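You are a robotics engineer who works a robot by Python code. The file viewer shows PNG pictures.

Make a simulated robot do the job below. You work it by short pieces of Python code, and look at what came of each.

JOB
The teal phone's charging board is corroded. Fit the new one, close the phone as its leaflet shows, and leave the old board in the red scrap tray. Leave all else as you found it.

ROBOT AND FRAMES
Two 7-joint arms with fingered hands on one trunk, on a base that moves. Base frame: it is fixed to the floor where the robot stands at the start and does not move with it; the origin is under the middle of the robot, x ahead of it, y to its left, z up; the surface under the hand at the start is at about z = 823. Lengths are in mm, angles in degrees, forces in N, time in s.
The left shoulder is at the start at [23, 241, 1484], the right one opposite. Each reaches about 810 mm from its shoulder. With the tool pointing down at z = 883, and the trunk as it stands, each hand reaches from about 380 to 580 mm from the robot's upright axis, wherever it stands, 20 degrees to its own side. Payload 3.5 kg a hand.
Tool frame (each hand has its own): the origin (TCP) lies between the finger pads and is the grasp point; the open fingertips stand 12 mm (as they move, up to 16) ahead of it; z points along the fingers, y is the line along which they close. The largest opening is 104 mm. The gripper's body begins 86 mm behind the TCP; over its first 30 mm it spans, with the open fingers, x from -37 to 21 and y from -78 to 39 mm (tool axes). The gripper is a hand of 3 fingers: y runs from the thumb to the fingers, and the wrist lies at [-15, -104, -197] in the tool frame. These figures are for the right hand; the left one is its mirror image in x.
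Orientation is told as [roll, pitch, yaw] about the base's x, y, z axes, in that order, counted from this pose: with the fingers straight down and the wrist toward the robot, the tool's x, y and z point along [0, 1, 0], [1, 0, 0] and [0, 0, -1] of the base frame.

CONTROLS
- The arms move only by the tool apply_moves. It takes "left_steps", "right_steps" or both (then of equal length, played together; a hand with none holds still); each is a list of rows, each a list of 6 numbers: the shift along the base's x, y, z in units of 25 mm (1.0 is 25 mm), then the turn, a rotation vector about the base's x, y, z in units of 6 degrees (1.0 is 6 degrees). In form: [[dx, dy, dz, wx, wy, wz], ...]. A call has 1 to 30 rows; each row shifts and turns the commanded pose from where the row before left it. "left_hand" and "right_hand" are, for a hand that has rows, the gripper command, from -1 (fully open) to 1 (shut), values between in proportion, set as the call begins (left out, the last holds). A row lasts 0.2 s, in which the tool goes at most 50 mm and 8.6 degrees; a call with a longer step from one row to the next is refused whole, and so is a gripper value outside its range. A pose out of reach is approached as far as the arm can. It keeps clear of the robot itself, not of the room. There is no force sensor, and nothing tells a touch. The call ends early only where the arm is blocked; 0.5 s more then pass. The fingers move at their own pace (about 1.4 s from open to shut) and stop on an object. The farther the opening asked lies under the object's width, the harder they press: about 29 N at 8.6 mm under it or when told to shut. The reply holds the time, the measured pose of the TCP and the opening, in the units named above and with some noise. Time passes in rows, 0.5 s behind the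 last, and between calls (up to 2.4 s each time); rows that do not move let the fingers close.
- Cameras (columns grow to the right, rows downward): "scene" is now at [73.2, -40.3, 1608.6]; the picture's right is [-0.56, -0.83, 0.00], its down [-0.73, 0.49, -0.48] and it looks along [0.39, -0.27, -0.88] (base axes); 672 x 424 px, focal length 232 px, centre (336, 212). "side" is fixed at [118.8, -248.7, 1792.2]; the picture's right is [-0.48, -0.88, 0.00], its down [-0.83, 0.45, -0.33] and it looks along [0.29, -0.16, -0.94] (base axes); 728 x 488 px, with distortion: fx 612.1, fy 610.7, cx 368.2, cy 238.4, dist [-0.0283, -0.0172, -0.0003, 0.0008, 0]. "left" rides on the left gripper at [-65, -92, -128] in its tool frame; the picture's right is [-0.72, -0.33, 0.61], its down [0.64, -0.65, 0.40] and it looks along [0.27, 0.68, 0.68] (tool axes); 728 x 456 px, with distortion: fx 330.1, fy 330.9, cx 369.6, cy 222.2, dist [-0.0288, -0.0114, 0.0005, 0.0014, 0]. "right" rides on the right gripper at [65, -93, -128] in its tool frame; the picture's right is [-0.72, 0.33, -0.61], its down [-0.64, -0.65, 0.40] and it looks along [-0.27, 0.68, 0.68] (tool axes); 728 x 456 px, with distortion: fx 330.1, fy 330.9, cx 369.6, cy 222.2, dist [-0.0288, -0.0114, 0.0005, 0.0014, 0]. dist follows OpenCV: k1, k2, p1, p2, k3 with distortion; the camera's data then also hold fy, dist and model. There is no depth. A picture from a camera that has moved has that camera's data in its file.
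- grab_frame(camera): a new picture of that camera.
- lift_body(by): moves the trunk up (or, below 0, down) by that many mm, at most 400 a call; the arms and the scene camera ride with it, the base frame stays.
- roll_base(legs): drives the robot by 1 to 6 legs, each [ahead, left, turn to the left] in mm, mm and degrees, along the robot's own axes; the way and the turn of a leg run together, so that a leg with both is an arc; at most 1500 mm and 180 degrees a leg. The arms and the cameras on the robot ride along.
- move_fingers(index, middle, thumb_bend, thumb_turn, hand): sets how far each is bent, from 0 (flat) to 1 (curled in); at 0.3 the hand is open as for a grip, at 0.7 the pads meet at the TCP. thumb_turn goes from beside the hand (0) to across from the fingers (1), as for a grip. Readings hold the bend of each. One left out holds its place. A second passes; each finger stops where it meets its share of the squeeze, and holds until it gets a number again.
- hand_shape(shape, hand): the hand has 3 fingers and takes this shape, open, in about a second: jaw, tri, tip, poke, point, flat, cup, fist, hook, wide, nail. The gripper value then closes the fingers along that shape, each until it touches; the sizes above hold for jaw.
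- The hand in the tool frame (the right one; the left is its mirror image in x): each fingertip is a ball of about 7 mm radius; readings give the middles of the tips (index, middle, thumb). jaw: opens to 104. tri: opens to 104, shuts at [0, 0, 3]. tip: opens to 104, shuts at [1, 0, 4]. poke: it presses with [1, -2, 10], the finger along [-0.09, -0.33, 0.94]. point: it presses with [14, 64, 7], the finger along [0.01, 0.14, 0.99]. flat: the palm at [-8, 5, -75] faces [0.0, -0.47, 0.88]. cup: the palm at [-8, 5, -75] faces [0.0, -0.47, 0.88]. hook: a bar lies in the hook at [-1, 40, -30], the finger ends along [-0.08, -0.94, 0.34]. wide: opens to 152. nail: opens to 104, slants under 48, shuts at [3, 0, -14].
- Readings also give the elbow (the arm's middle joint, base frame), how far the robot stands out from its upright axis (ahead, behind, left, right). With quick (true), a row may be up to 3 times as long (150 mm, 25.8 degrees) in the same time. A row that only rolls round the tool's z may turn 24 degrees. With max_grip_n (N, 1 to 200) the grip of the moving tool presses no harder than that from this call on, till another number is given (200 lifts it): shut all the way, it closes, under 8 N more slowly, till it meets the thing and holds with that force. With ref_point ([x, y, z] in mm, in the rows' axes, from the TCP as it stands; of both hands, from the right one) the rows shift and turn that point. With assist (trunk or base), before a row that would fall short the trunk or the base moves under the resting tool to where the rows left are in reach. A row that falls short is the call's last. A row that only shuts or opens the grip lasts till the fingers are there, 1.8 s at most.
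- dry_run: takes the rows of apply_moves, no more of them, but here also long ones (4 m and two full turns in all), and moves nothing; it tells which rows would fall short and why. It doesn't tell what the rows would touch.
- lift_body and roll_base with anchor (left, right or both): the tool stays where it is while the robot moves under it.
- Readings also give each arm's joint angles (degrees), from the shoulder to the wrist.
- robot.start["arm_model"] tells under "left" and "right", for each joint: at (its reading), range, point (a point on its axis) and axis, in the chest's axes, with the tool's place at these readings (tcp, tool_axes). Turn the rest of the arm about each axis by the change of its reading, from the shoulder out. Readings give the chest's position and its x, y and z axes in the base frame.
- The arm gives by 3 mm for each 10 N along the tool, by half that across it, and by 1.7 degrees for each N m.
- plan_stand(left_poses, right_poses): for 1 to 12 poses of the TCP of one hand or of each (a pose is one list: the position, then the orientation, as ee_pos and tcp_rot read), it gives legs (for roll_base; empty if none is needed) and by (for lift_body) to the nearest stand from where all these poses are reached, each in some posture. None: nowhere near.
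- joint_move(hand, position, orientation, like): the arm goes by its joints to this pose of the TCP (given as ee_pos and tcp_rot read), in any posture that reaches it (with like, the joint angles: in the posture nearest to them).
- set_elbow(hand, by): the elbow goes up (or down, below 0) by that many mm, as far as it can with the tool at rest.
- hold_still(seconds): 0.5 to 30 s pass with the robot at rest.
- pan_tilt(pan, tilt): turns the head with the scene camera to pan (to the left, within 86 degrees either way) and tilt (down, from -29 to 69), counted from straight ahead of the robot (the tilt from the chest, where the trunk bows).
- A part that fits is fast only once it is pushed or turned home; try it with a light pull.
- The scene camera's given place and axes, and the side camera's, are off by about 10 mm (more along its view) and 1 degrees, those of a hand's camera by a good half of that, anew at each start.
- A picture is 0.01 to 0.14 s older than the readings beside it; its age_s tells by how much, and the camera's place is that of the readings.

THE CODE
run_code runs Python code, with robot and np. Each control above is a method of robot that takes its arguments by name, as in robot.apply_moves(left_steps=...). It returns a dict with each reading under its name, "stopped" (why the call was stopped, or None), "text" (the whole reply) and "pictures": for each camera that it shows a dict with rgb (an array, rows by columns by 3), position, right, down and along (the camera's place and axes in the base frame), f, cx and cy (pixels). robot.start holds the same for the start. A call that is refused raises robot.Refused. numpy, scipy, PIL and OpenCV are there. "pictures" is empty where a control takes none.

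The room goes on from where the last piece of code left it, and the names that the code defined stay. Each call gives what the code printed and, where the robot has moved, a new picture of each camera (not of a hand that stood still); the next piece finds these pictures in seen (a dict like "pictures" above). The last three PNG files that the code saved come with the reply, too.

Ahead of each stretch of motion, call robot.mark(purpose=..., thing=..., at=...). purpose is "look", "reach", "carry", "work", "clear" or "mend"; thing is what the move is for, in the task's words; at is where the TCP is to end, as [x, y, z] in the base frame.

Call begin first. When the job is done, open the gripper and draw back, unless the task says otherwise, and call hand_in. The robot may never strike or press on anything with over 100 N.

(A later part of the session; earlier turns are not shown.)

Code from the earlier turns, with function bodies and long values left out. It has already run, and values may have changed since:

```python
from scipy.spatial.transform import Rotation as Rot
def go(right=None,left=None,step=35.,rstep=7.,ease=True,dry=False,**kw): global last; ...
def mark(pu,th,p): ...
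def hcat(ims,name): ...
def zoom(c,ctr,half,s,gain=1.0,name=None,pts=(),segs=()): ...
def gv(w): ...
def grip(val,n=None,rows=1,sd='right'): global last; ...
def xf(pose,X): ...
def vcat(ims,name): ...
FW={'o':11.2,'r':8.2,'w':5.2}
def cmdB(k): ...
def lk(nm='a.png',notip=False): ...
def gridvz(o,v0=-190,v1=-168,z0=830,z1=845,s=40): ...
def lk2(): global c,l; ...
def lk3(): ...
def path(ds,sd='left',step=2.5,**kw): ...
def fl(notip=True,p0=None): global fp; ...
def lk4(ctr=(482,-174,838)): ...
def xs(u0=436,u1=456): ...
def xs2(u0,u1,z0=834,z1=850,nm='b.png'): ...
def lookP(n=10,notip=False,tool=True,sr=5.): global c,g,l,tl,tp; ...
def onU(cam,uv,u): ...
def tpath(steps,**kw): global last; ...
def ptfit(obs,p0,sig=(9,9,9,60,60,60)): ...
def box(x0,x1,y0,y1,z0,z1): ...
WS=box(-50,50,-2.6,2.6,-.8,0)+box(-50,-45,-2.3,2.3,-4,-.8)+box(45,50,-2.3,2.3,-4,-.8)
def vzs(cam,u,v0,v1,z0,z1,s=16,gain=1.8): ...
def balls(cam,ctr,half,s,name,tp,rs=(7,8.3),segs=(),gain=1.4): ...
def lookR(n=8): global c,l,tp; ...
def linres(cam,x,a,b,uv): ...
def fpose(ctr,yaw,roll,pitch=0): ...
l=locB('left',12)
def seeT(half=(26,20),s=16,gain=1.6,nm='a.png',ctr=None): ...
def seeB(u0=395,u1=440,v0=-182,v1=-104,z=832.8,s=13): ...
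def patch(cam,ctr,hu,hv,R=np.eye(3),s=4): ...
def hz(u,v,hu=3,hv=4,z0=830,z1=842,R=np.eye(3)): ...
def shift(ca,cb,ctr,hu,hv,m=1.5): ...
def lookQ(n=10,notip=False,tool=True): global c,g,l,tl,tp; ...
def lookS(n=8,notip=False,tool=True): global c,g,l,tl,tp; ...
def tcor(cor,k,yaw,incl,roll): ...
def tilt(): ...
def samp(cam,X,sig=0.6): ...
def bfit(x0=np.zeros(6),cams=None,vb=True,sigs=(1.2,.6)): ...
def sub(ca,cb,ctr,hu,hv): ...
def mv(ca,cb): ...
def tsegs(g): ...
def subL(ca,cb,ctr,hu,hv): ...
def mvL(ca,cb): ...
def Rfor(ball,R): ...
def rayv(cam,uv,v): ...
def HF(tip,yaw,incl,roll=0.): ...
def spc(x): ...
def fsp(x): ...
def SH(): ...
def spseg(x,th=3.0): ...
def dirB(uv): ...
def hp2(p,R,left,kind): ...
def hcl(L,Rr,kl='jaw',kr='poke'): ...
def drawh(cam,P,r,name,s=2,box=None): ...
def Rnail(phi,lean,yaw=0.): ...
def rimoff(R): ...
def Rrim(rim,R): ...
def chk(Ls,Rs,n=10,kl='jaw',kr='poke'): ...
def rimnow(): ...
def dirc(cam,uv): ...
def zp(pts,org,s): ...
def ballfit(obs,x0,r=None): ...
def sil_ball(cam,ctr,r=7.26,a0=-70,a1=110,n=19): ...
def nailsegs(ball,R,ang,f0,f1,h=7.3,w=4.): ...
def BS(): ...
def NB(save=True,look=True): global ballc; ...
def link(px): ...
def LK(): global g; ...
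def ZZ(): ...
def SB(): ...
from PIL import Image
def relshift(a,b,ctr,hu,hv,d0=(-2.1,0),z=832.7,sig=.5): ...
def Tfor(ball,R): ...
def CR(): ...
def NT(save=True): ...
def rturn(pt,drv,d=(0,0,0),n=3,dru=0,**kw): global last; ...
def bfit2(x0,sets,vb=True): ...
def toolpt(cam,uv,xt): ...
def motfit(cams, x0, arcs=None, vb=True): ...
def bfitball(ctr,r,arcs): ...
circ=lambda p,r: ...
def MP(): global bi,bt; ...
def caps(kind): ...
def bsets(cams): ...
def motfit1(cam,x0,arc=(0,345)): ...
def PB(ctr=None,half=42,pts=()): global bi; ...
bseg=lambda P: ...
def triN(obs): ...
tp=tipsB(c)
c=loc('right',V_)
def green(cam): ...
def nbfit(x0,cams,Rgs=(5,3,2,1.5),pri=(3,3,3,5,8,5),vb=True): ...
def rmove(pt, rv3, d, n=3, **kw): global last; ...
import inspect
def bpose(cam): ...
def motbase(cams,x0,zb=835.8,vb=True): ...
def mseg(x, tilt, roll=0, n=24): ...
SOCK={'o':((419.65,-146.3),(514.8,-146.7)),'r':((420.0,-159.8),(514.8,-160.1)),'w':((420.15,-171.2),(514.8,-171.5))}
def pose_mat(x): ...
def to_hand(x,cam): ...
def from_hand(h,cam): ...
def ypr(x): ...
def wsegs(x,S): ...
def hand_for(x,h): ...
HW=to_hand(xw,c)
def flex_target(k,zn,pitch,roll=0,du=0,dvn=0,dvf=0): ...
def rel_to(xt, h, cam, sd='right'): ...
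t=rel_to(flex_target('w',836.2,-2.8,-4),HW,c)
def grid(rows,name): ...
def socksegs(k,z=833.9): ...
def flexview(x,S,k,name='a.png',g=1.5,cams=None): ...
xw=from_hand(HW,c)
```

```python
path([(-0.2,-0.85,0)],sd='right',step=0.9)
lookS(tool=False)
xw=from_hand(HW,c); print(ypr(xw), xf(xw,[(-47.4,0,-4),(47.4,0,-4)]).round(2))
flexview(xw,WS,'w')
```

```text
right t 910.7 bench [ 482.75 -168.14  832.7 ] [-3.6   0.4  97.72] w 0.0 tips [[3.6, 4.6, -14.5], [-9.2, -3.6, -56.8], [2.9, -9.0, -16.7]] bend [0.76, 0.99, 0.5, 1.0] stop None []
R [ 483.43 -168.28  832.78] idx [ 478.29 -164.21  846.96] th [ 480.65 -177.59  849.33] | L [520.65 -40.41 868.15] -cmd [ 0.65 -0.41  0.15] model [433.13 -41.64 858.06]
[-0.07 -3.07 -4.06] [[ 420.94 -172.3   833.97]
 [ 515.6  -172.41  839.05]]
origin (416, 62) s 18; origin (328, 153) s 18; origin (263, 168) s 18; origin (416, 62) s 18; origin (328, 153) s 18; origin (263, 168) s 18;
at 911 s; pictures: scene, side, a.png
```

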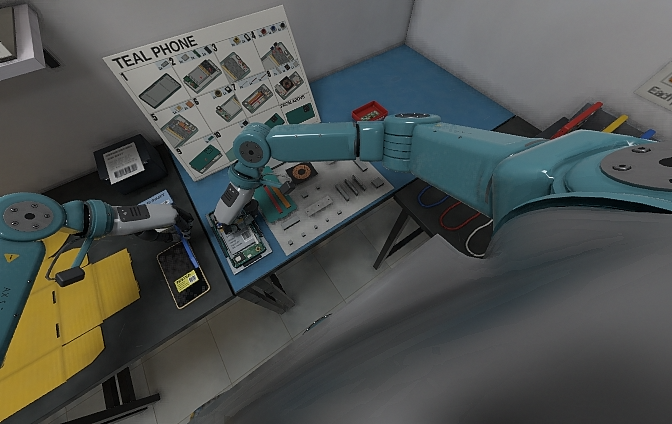

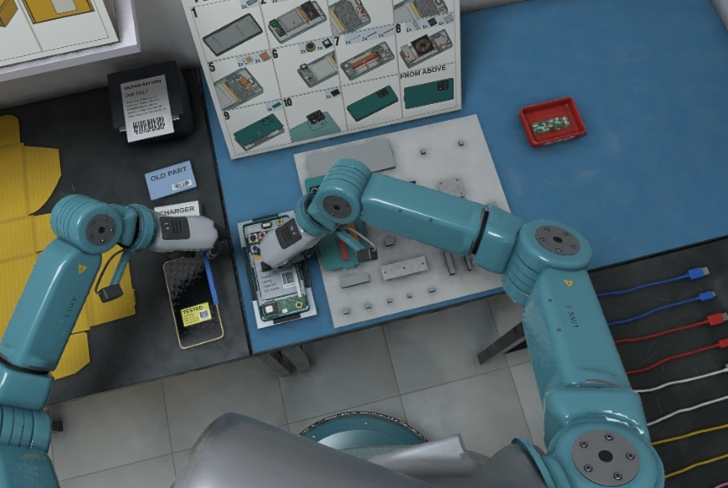

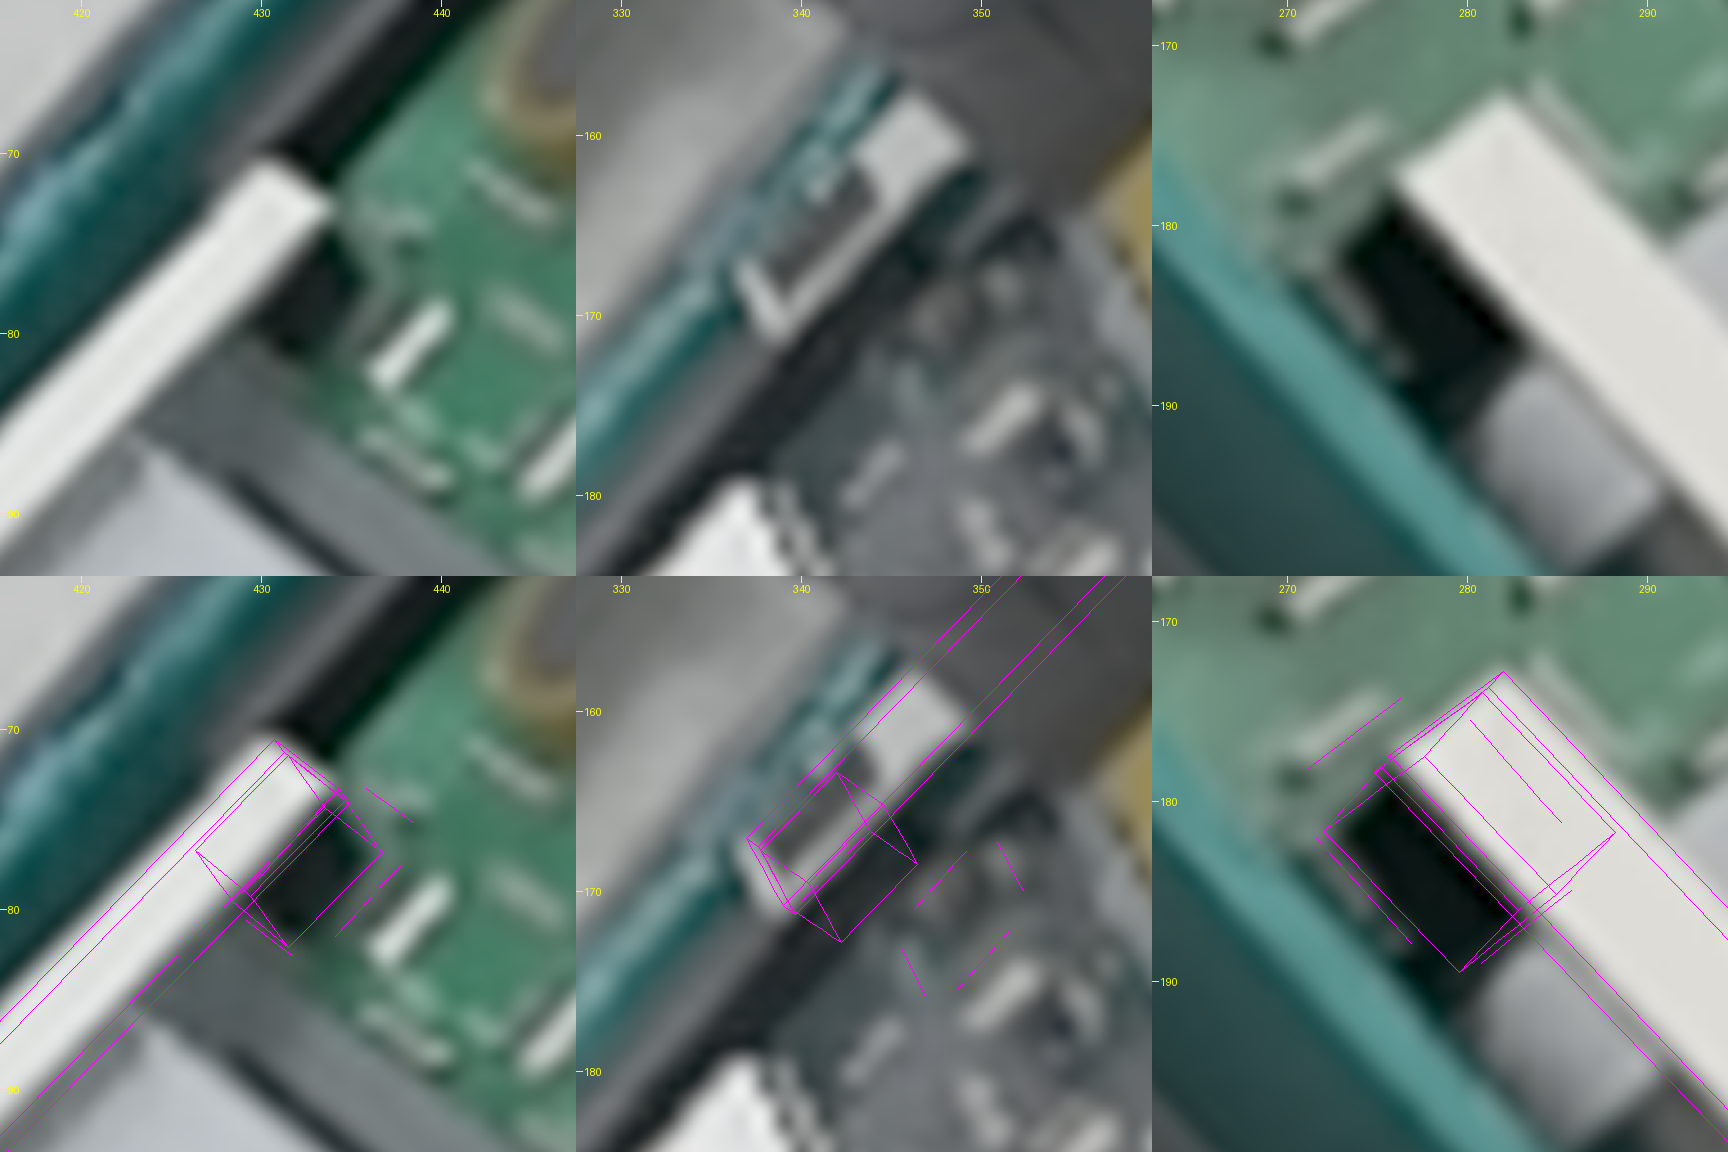

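```python
path([(-0.5,0.3,-0.3),(-0.1,0.1,-0.9)],sd='right',step=0.7)
lookS(tool=False)
xw=from_hand(HW,c); print(ypr(xw), xf(xw,[(-47.4,0,-4),(47.4,0,-4)]).round(2))
flexview(xw,WS,'w')
```

```text
right t 911.5 bench [ 482.68 -168.68  831.5 ] [-3.6   0.4  97.72] w 0.0 tips [[3.6, 4.6, -14.5], [-9.2, -3.6, -56.8], [2.9, -9.0, -16.7]] bend [0.76, 0.99, 0.5, 1.0] stop None []
R [ 482.54 -167.89  832.19] idx [ 477.43 -163.84  846.4 ] th [ 479.79 -177.23  848.73] | L [520.64 -40.45 868.16] -cmd [ 0.64 -0.45  0.16] model [433.12 -41.67 858.07]
[-0.09 -2.95 -3.94] [[ 420.05 -171.89  833.51]
 [ 514.73 -172.04  838.39]]
origin (418, 62) s 18; origin (329, 153) s 18; origin (263, 168) s 18; origin (418, 62) s 18; origin (329, 153) s 18; origin (263, 168) s 18;
at 911 s; pictures: scene, side, a.png
```

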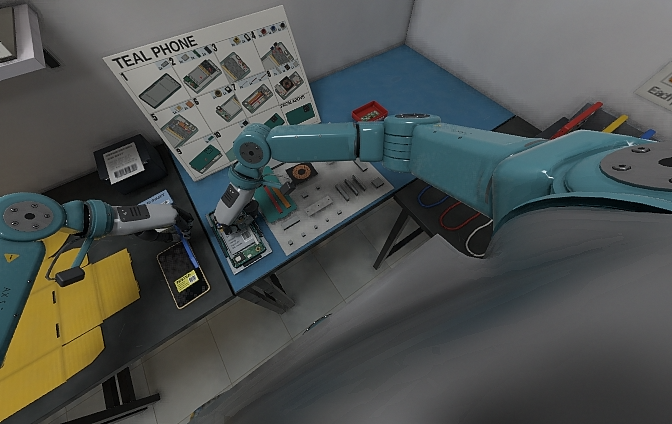

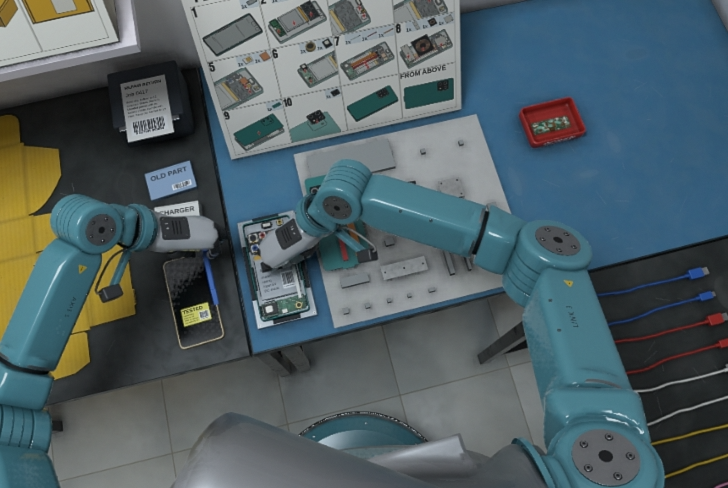

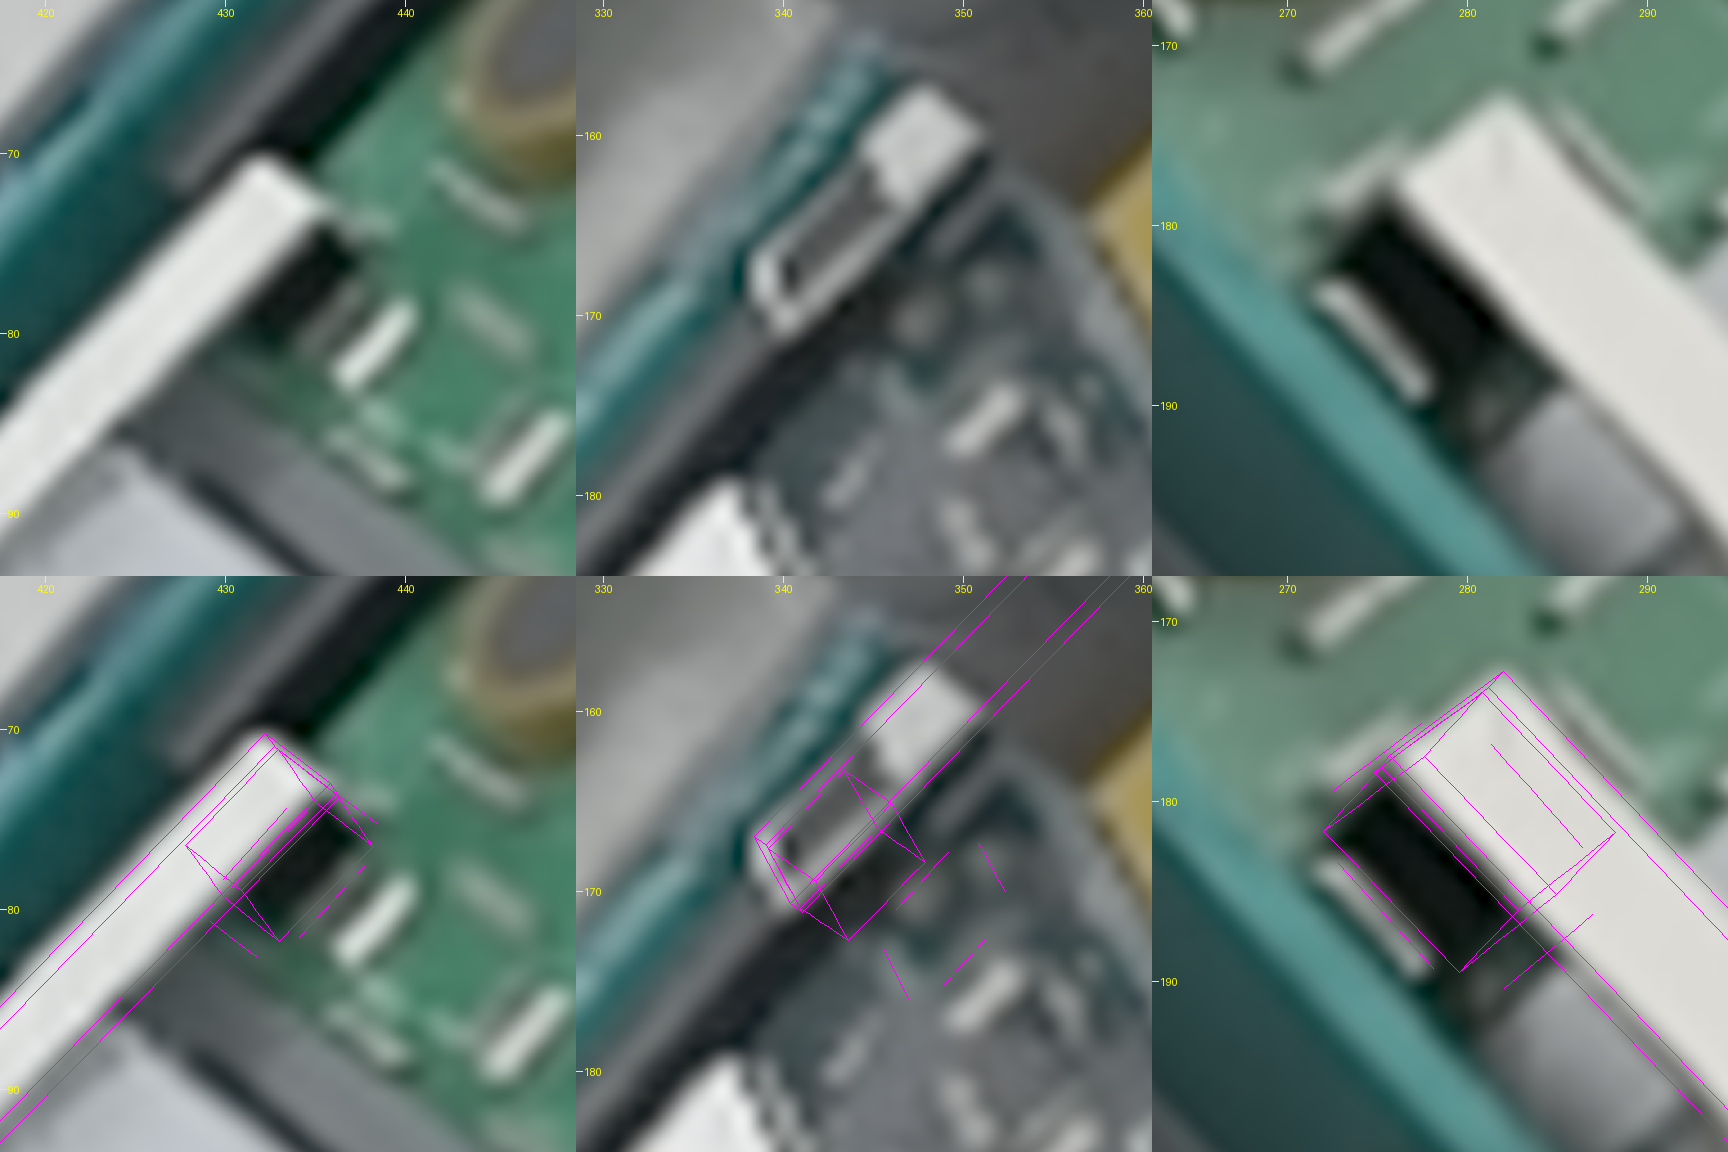

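```python
mark('clear','white flex cable',[482,-168,850])
grip(gv(7),None,rows=3)
lookS(tool=False)
xs=flex_target('w',832.7,0)
flexview(xs,WS,'w')
```

```text
right t 912.6 bench [ 482.58 -168.29  831.8 ] [-3.6   0.4  97.72] w 7.9 tips [[3.5, 10.6, -13.7], [-9.1, -4.1, -48.8], [3.0, -11.0, -14.4]] bend [0.74, 0.93, 0.5, 1.0] stop None []
R [ 482.41 -167.43  832.52] idx [ 476.65 -157.41  845.89] th [ 479.99 -178.75  846.78] | L [520.59 -40.37 868.18] -cmd [ 0.59 -0.37  0.18] model [433.08 -41.59 858.09]
origin (419, 63) s 18; origin (334, 156) s 18; origin (262, 169) s 18; origin (419, 63) s 18; origin (334, 156) s 18; origin (262, 169) s 18;
at 913 s; pictures: scene, right, side, a.png
```

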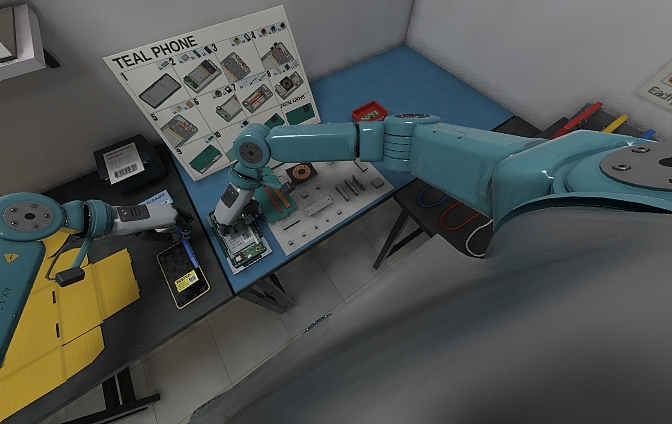

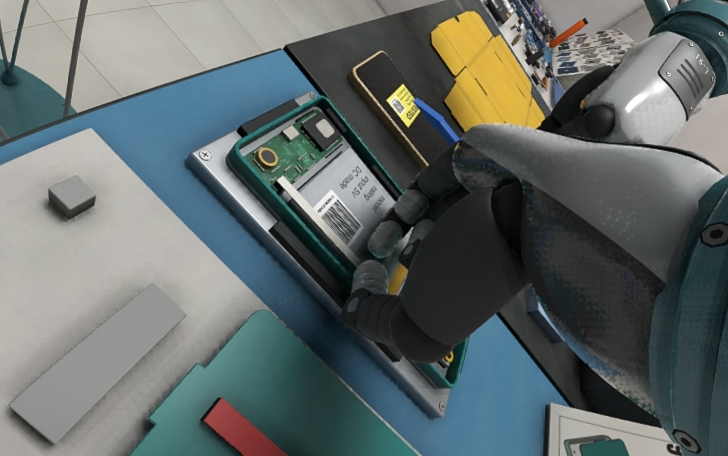

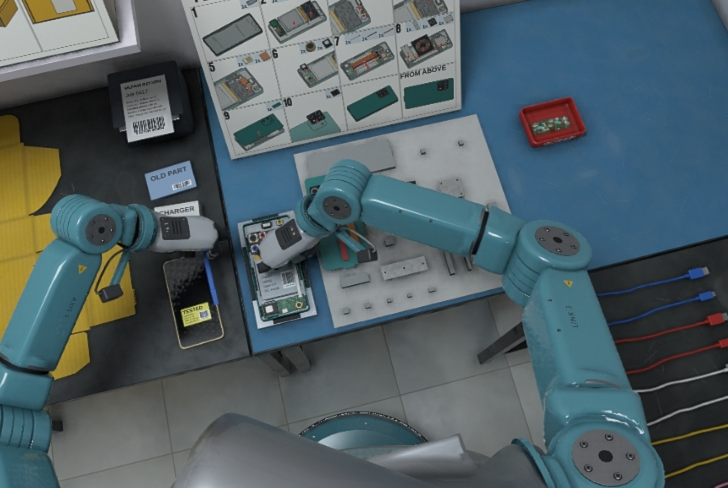

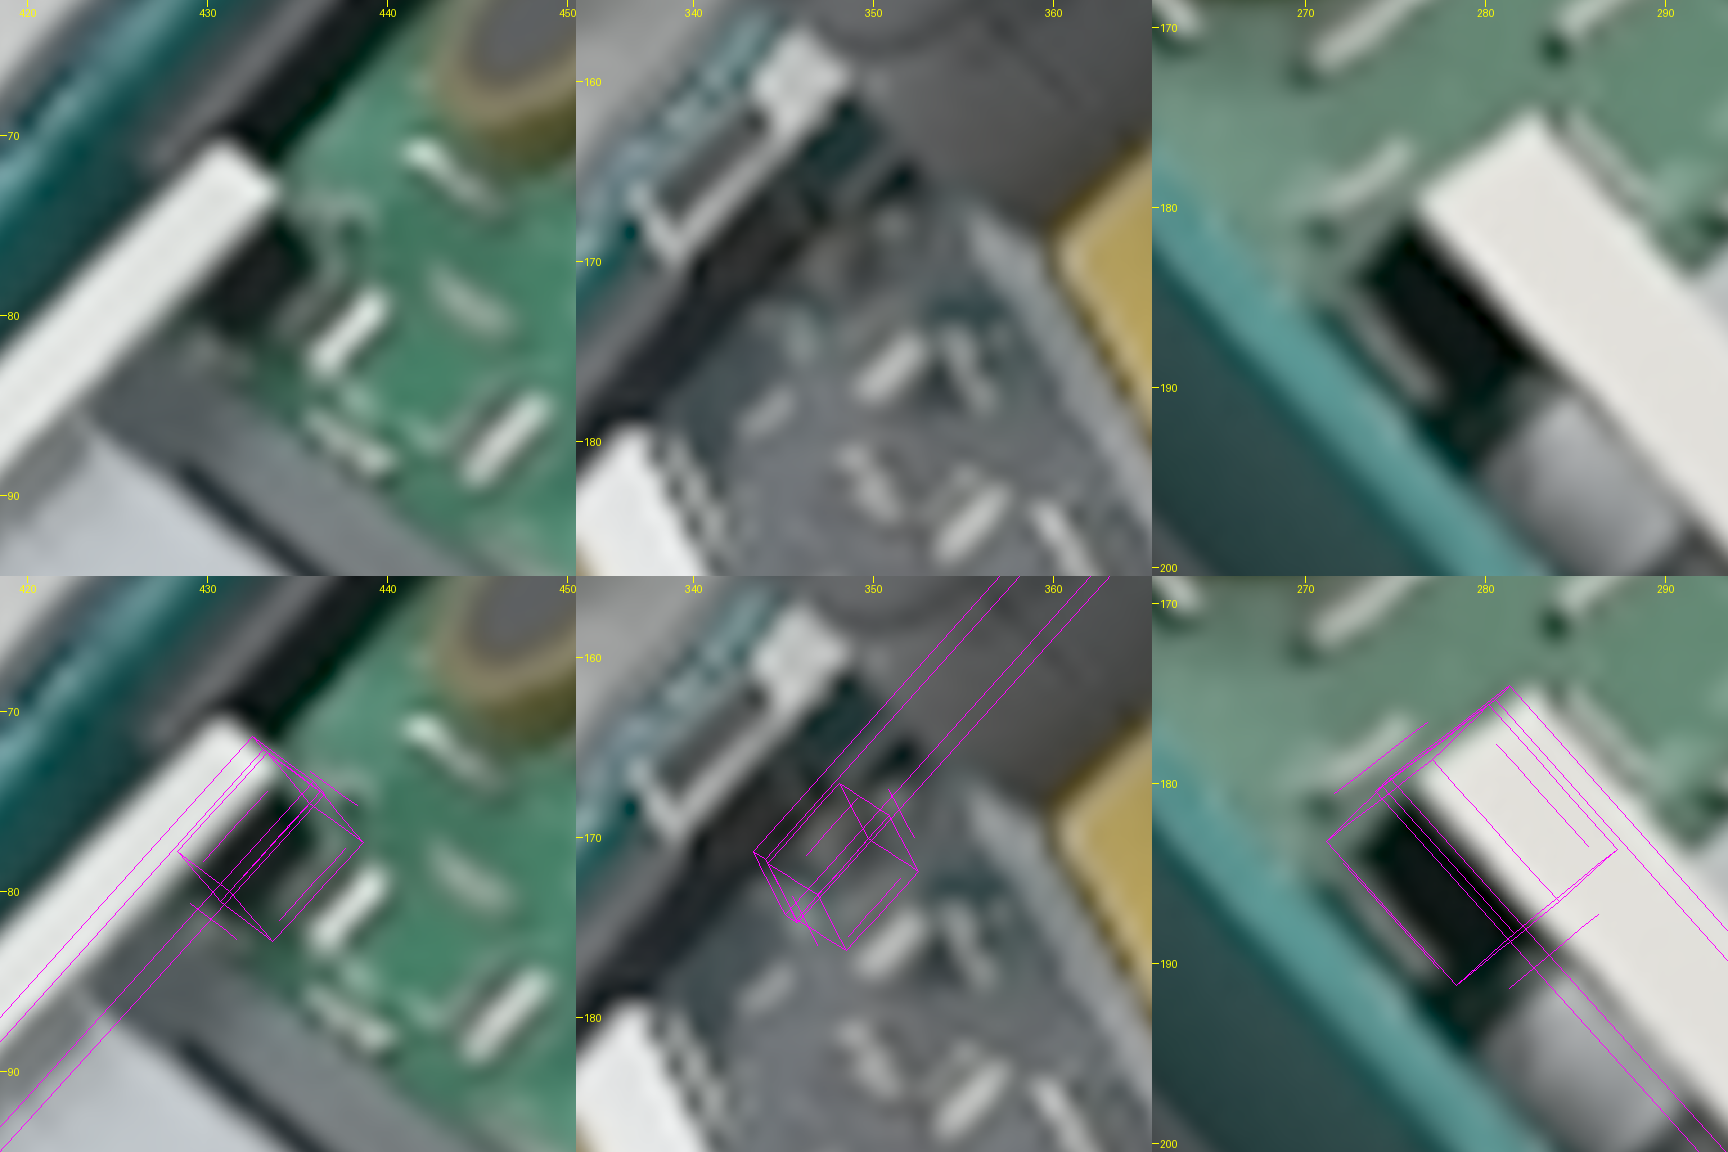

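```python
hcat([zoom(c,[472,-171,841],(45,45),10,gain=1.8,pts=[tp[0],tp[2]]),zoom(l,[478,-171,841],(45,45),10,gain=1.8,pts=[tp[0],tp[2]])],'a.png')
```

```text
origin (313, 212) s 10; origin (329, 88) s 10;
at 913 s; pictures: a.png
```

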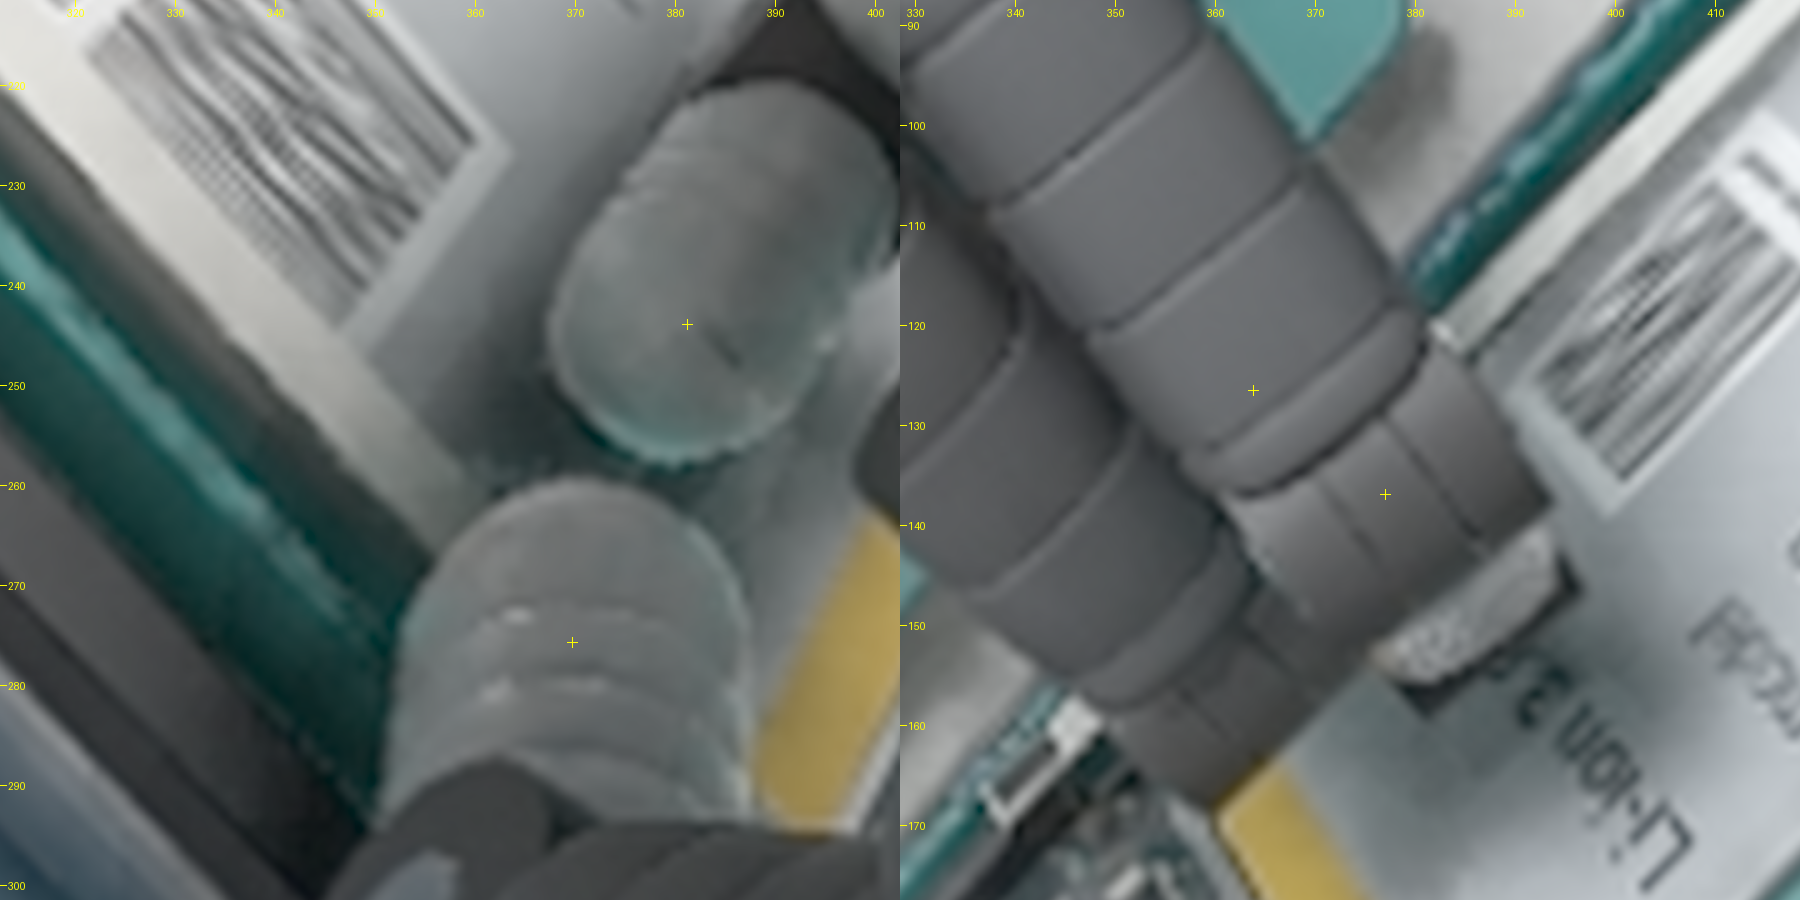

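```python
mark('mend','white flex cable',[477,-168,832])
pts_=[(l,(-50,-2.6,0),(430.8,70.2)),(l,(-50,2.6,0),(433.9,72.9)),(l,(50,2.6,0),(339.0,169.6)),(c,(-50,2.6,0),(282.6,174.6)),(c,(-50,-2.6,0),(275.9,179.5))]
x1=ptfit([(a,np.array(b,float),np.array(q)) for a,b,q in pts_],xw,sig=(2,2,2,5,2,2)); print(ypr(x1), xf(x1,[(-47.4,0,-4),(47.4,0,-4)]).round(2)); HW=to_hand(x1,c)
rmove([480,-175,841],[0,-1.5,0],[-0.7,0,0],n=3)
lookS(tool=False)
xw=from_hand(HW,c); print(ypr(xw), xf(xw,[(-47.4,0,-4),(47.4,0,-4)]).round(2))
flexview(xw,WS,'w')
```

```text
res [-0.1 -0.   0.2 -0.  -0.1  0.2 -0.1  0.  -0.  -0.1]
[-1.12 -2.56 -2.07] [[ 420.71 -172.32  834.23]
 [ 515.39 -174.17  838.45]]
right t 913.5 bench [ 481.61 -166.58  832.8 ] [-5.2   0.7  97.72] w 8.6 tips [[3.5, 10.6, -13.7], [-9.4, -4.3, -47.4], [3.0, -12.1, -15.5]] bend [0.74, 0.93, 0.5, 1.0] stop None []
R [ 482.37 -167.62  832.82] idx [ 476.25 -157.59  846.02] th [ 479.6  -180.02  848.12] | L [520.48 -40.4  868.35] -cmd [ 0.48 -0.4   0.35] model [432.97 -41.62 858.23]
[-1.13 -4.14 -2.1 ] [[ 420.64 -172.5   832.83]
 [ 515.18 -174.36  839.66]]
origin (417, 63) s 18; origin (327, 151) s 18; origin (263, 169) s 18; origin (417, 63) s 18; origin (327, 151) s 18; origin (263, 169) s 18;
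at 914 s; pictures: scene, side, a.png
```

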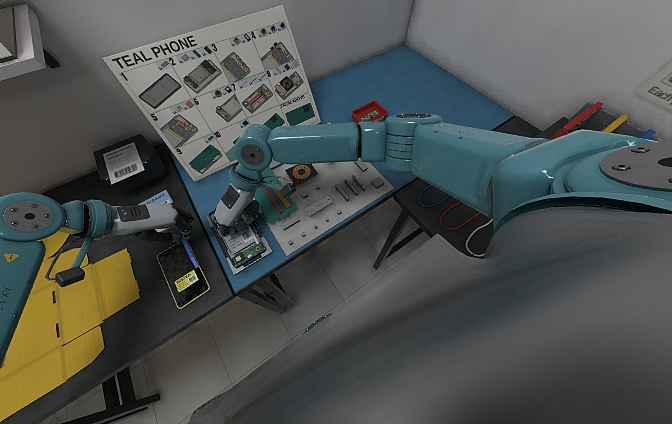

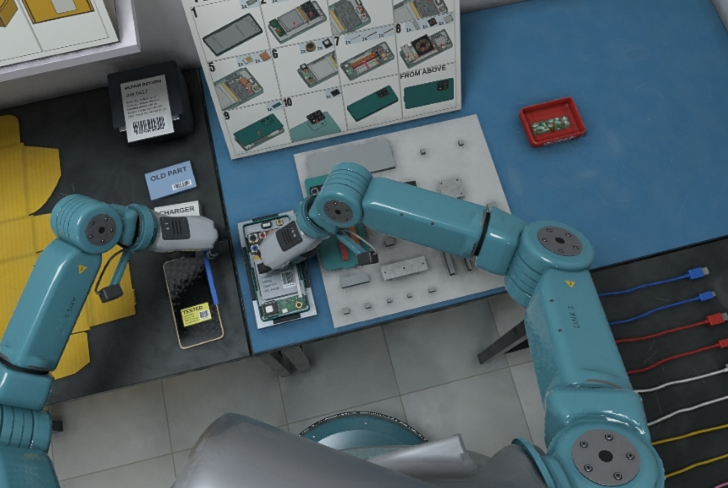

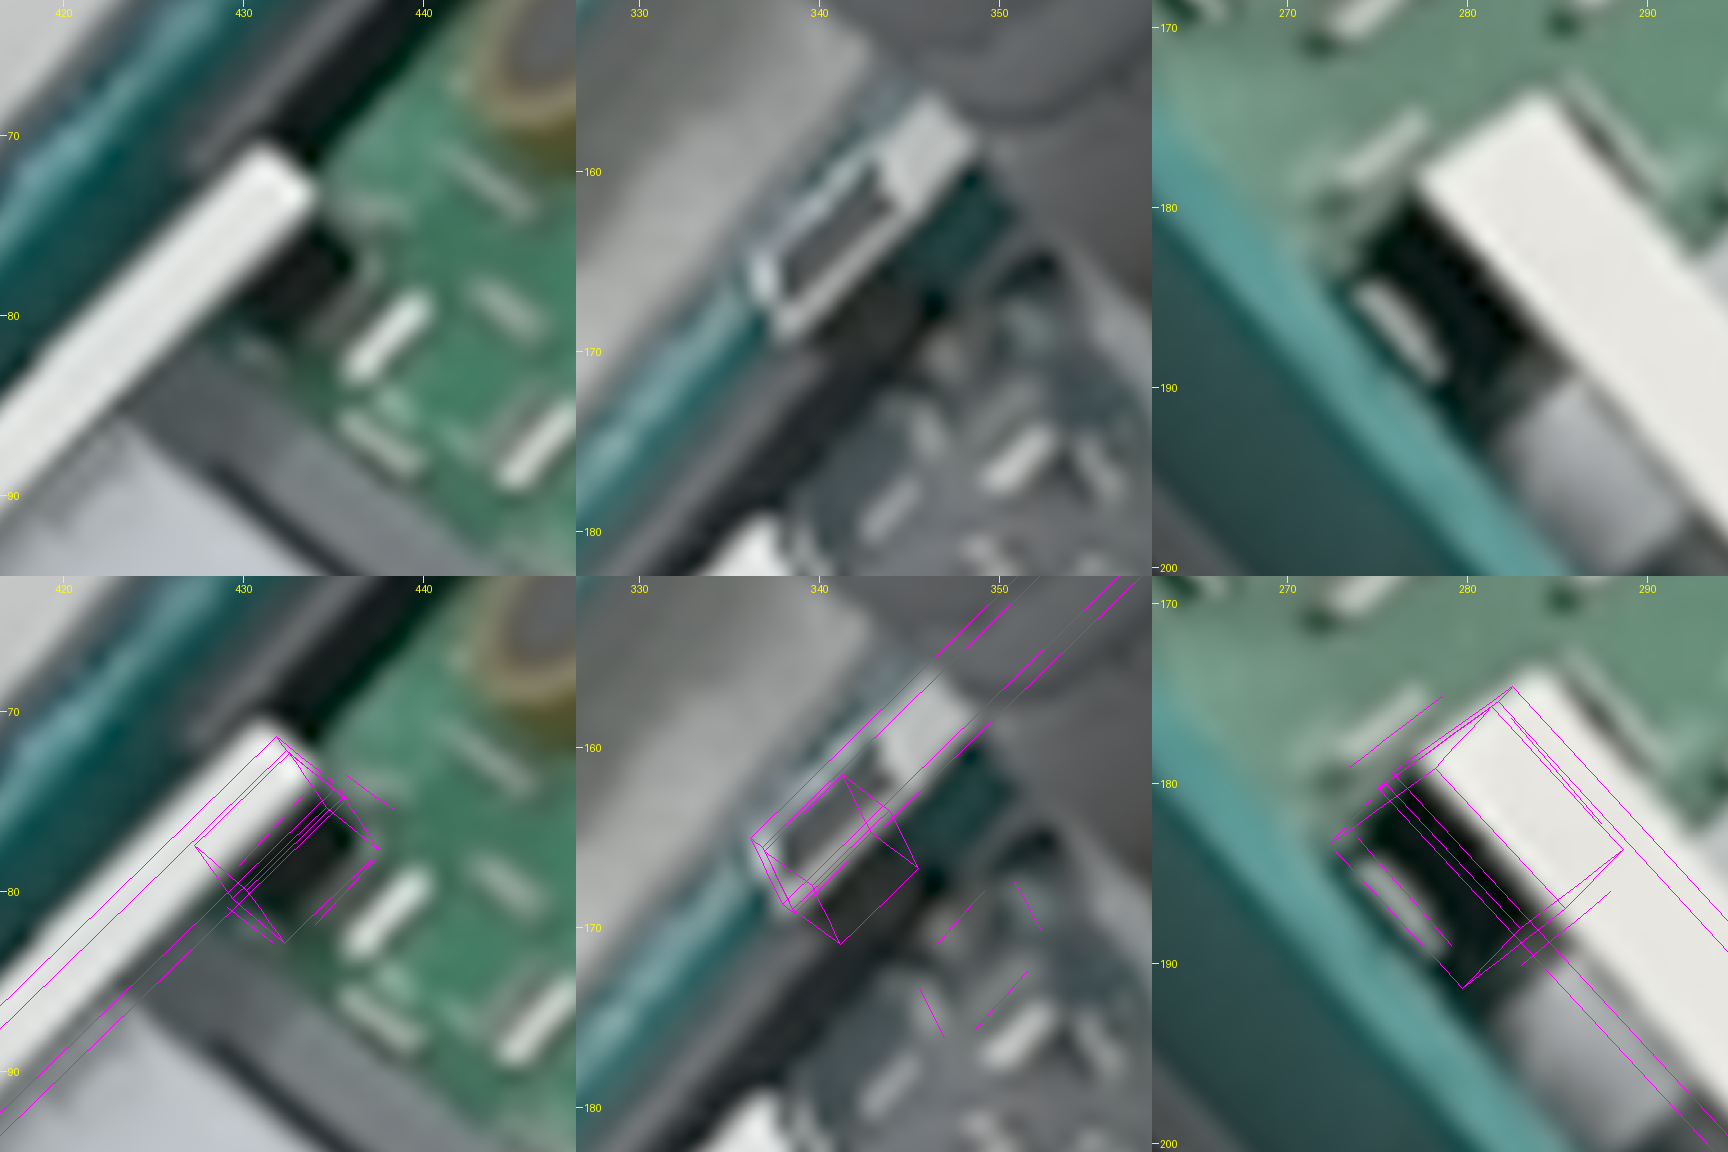

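```python
rmove([480,-175,841],[0,-0.8,0],[-0.8,1.3,0],n=3)
lookS(tool=False)
xw=from_hand(HW,c); print(ypr(xw), xf(xw,[(-47.4,0,-4),(47.4,0,-4)]).round(2))
flexview(flex_target('w',832.7,-4),WS,'w')
```

```text
right t 914.6 bench [ 481.3  -165.42  832.7 ] [-6.    0.8  97.72] w 8.7 tips [[3.5, 10.6, -13.7], [-9.4, -4.3, -47.4], [2.2, -11.7, -15.5]] bend [0.74, 0.93, 0.5, 1.0] stop None []
R [ 481.85 -166.22  833.14] idx [ 475.53 -156.19  846.24] th [ 479.57 -178.12  848.47] | L [520.48 -40.59 868.23] -cmd [ 0.48 -0.59  0.23] model [432.97 -41.81 858.12]
[-1.17 -5.01 -2.07] [[ 420.12 -171.05  832.2 ]
 [ 514.54 -172.98  840.48]]
origin (419, 63) s 18; origin (328, 153) s 18; origin (263, 169) s 18; origin (419, 63) s 18; origin (328, 153) s 18; origin (263, 169) s 18;
at 915 s; pictures: scene, side, a.png
```

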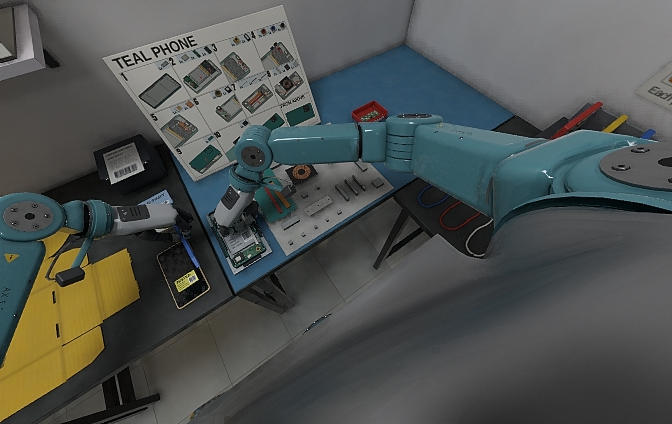

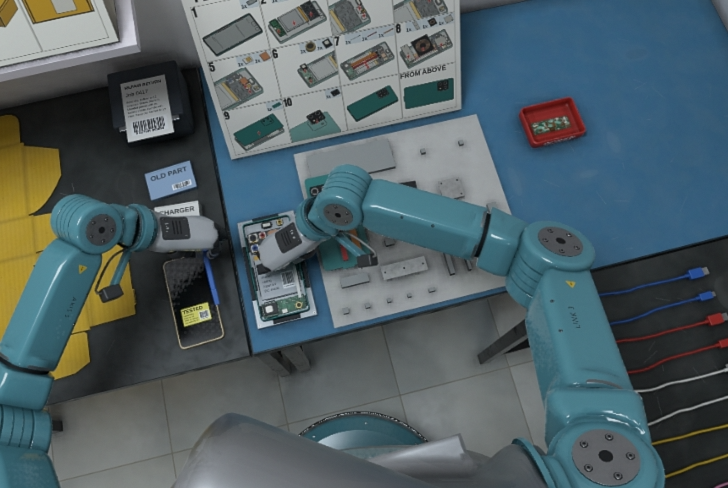

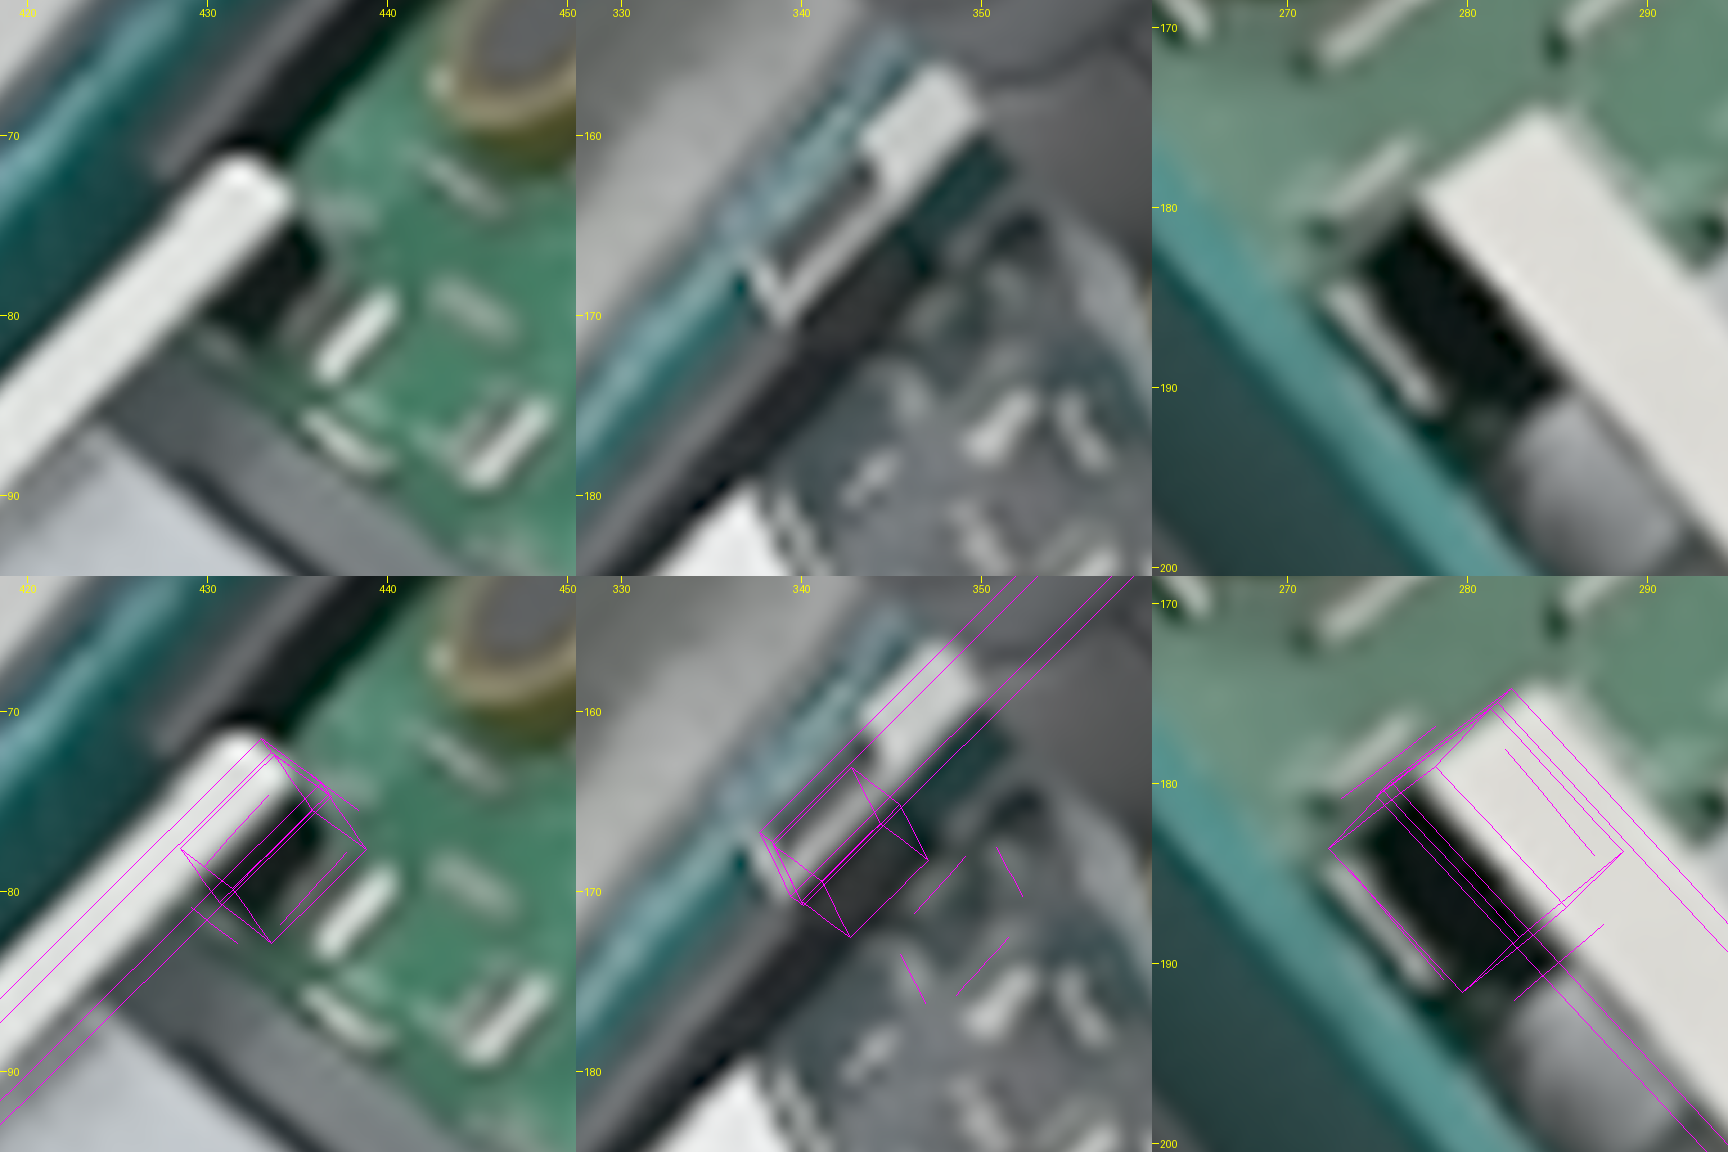

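```python
path([(-1.3,0,0)],sd='right',step=0.7)
lookS(tool=False)
flexview(flex_target('w',832.7,-4),WS,'w')
```

```text
right t 915.4 bench [ 480.35 -166.5   833.7 ] [-6.    0.8  97.72] w 8.7 tips [[3.5, 10.6, -13.7], [-9.4, -4.3, -47.4], [2.2, -11.7, -15.5]] bend [0.74, 0.93, 0.5, 1.0] stop None []
R [ 481.02 -166.4   833.11] idx [ 474.69 -156.36  846.21] th [ 478.72 -178.29  848.45] | L [520.54 -40.52 868.11] -cmd [ 0.54 -0.52  0.11] model [433.02 -41.76 858.02]
origin (419, 63) s 18; origin (328, 153) s 18; origin (265, 171) s 18; origin (419, 63) s 18; origin (328, 153) s 18; origin (265, 171) s 18;
at 915 s; pictures: scene, side, a.png
```

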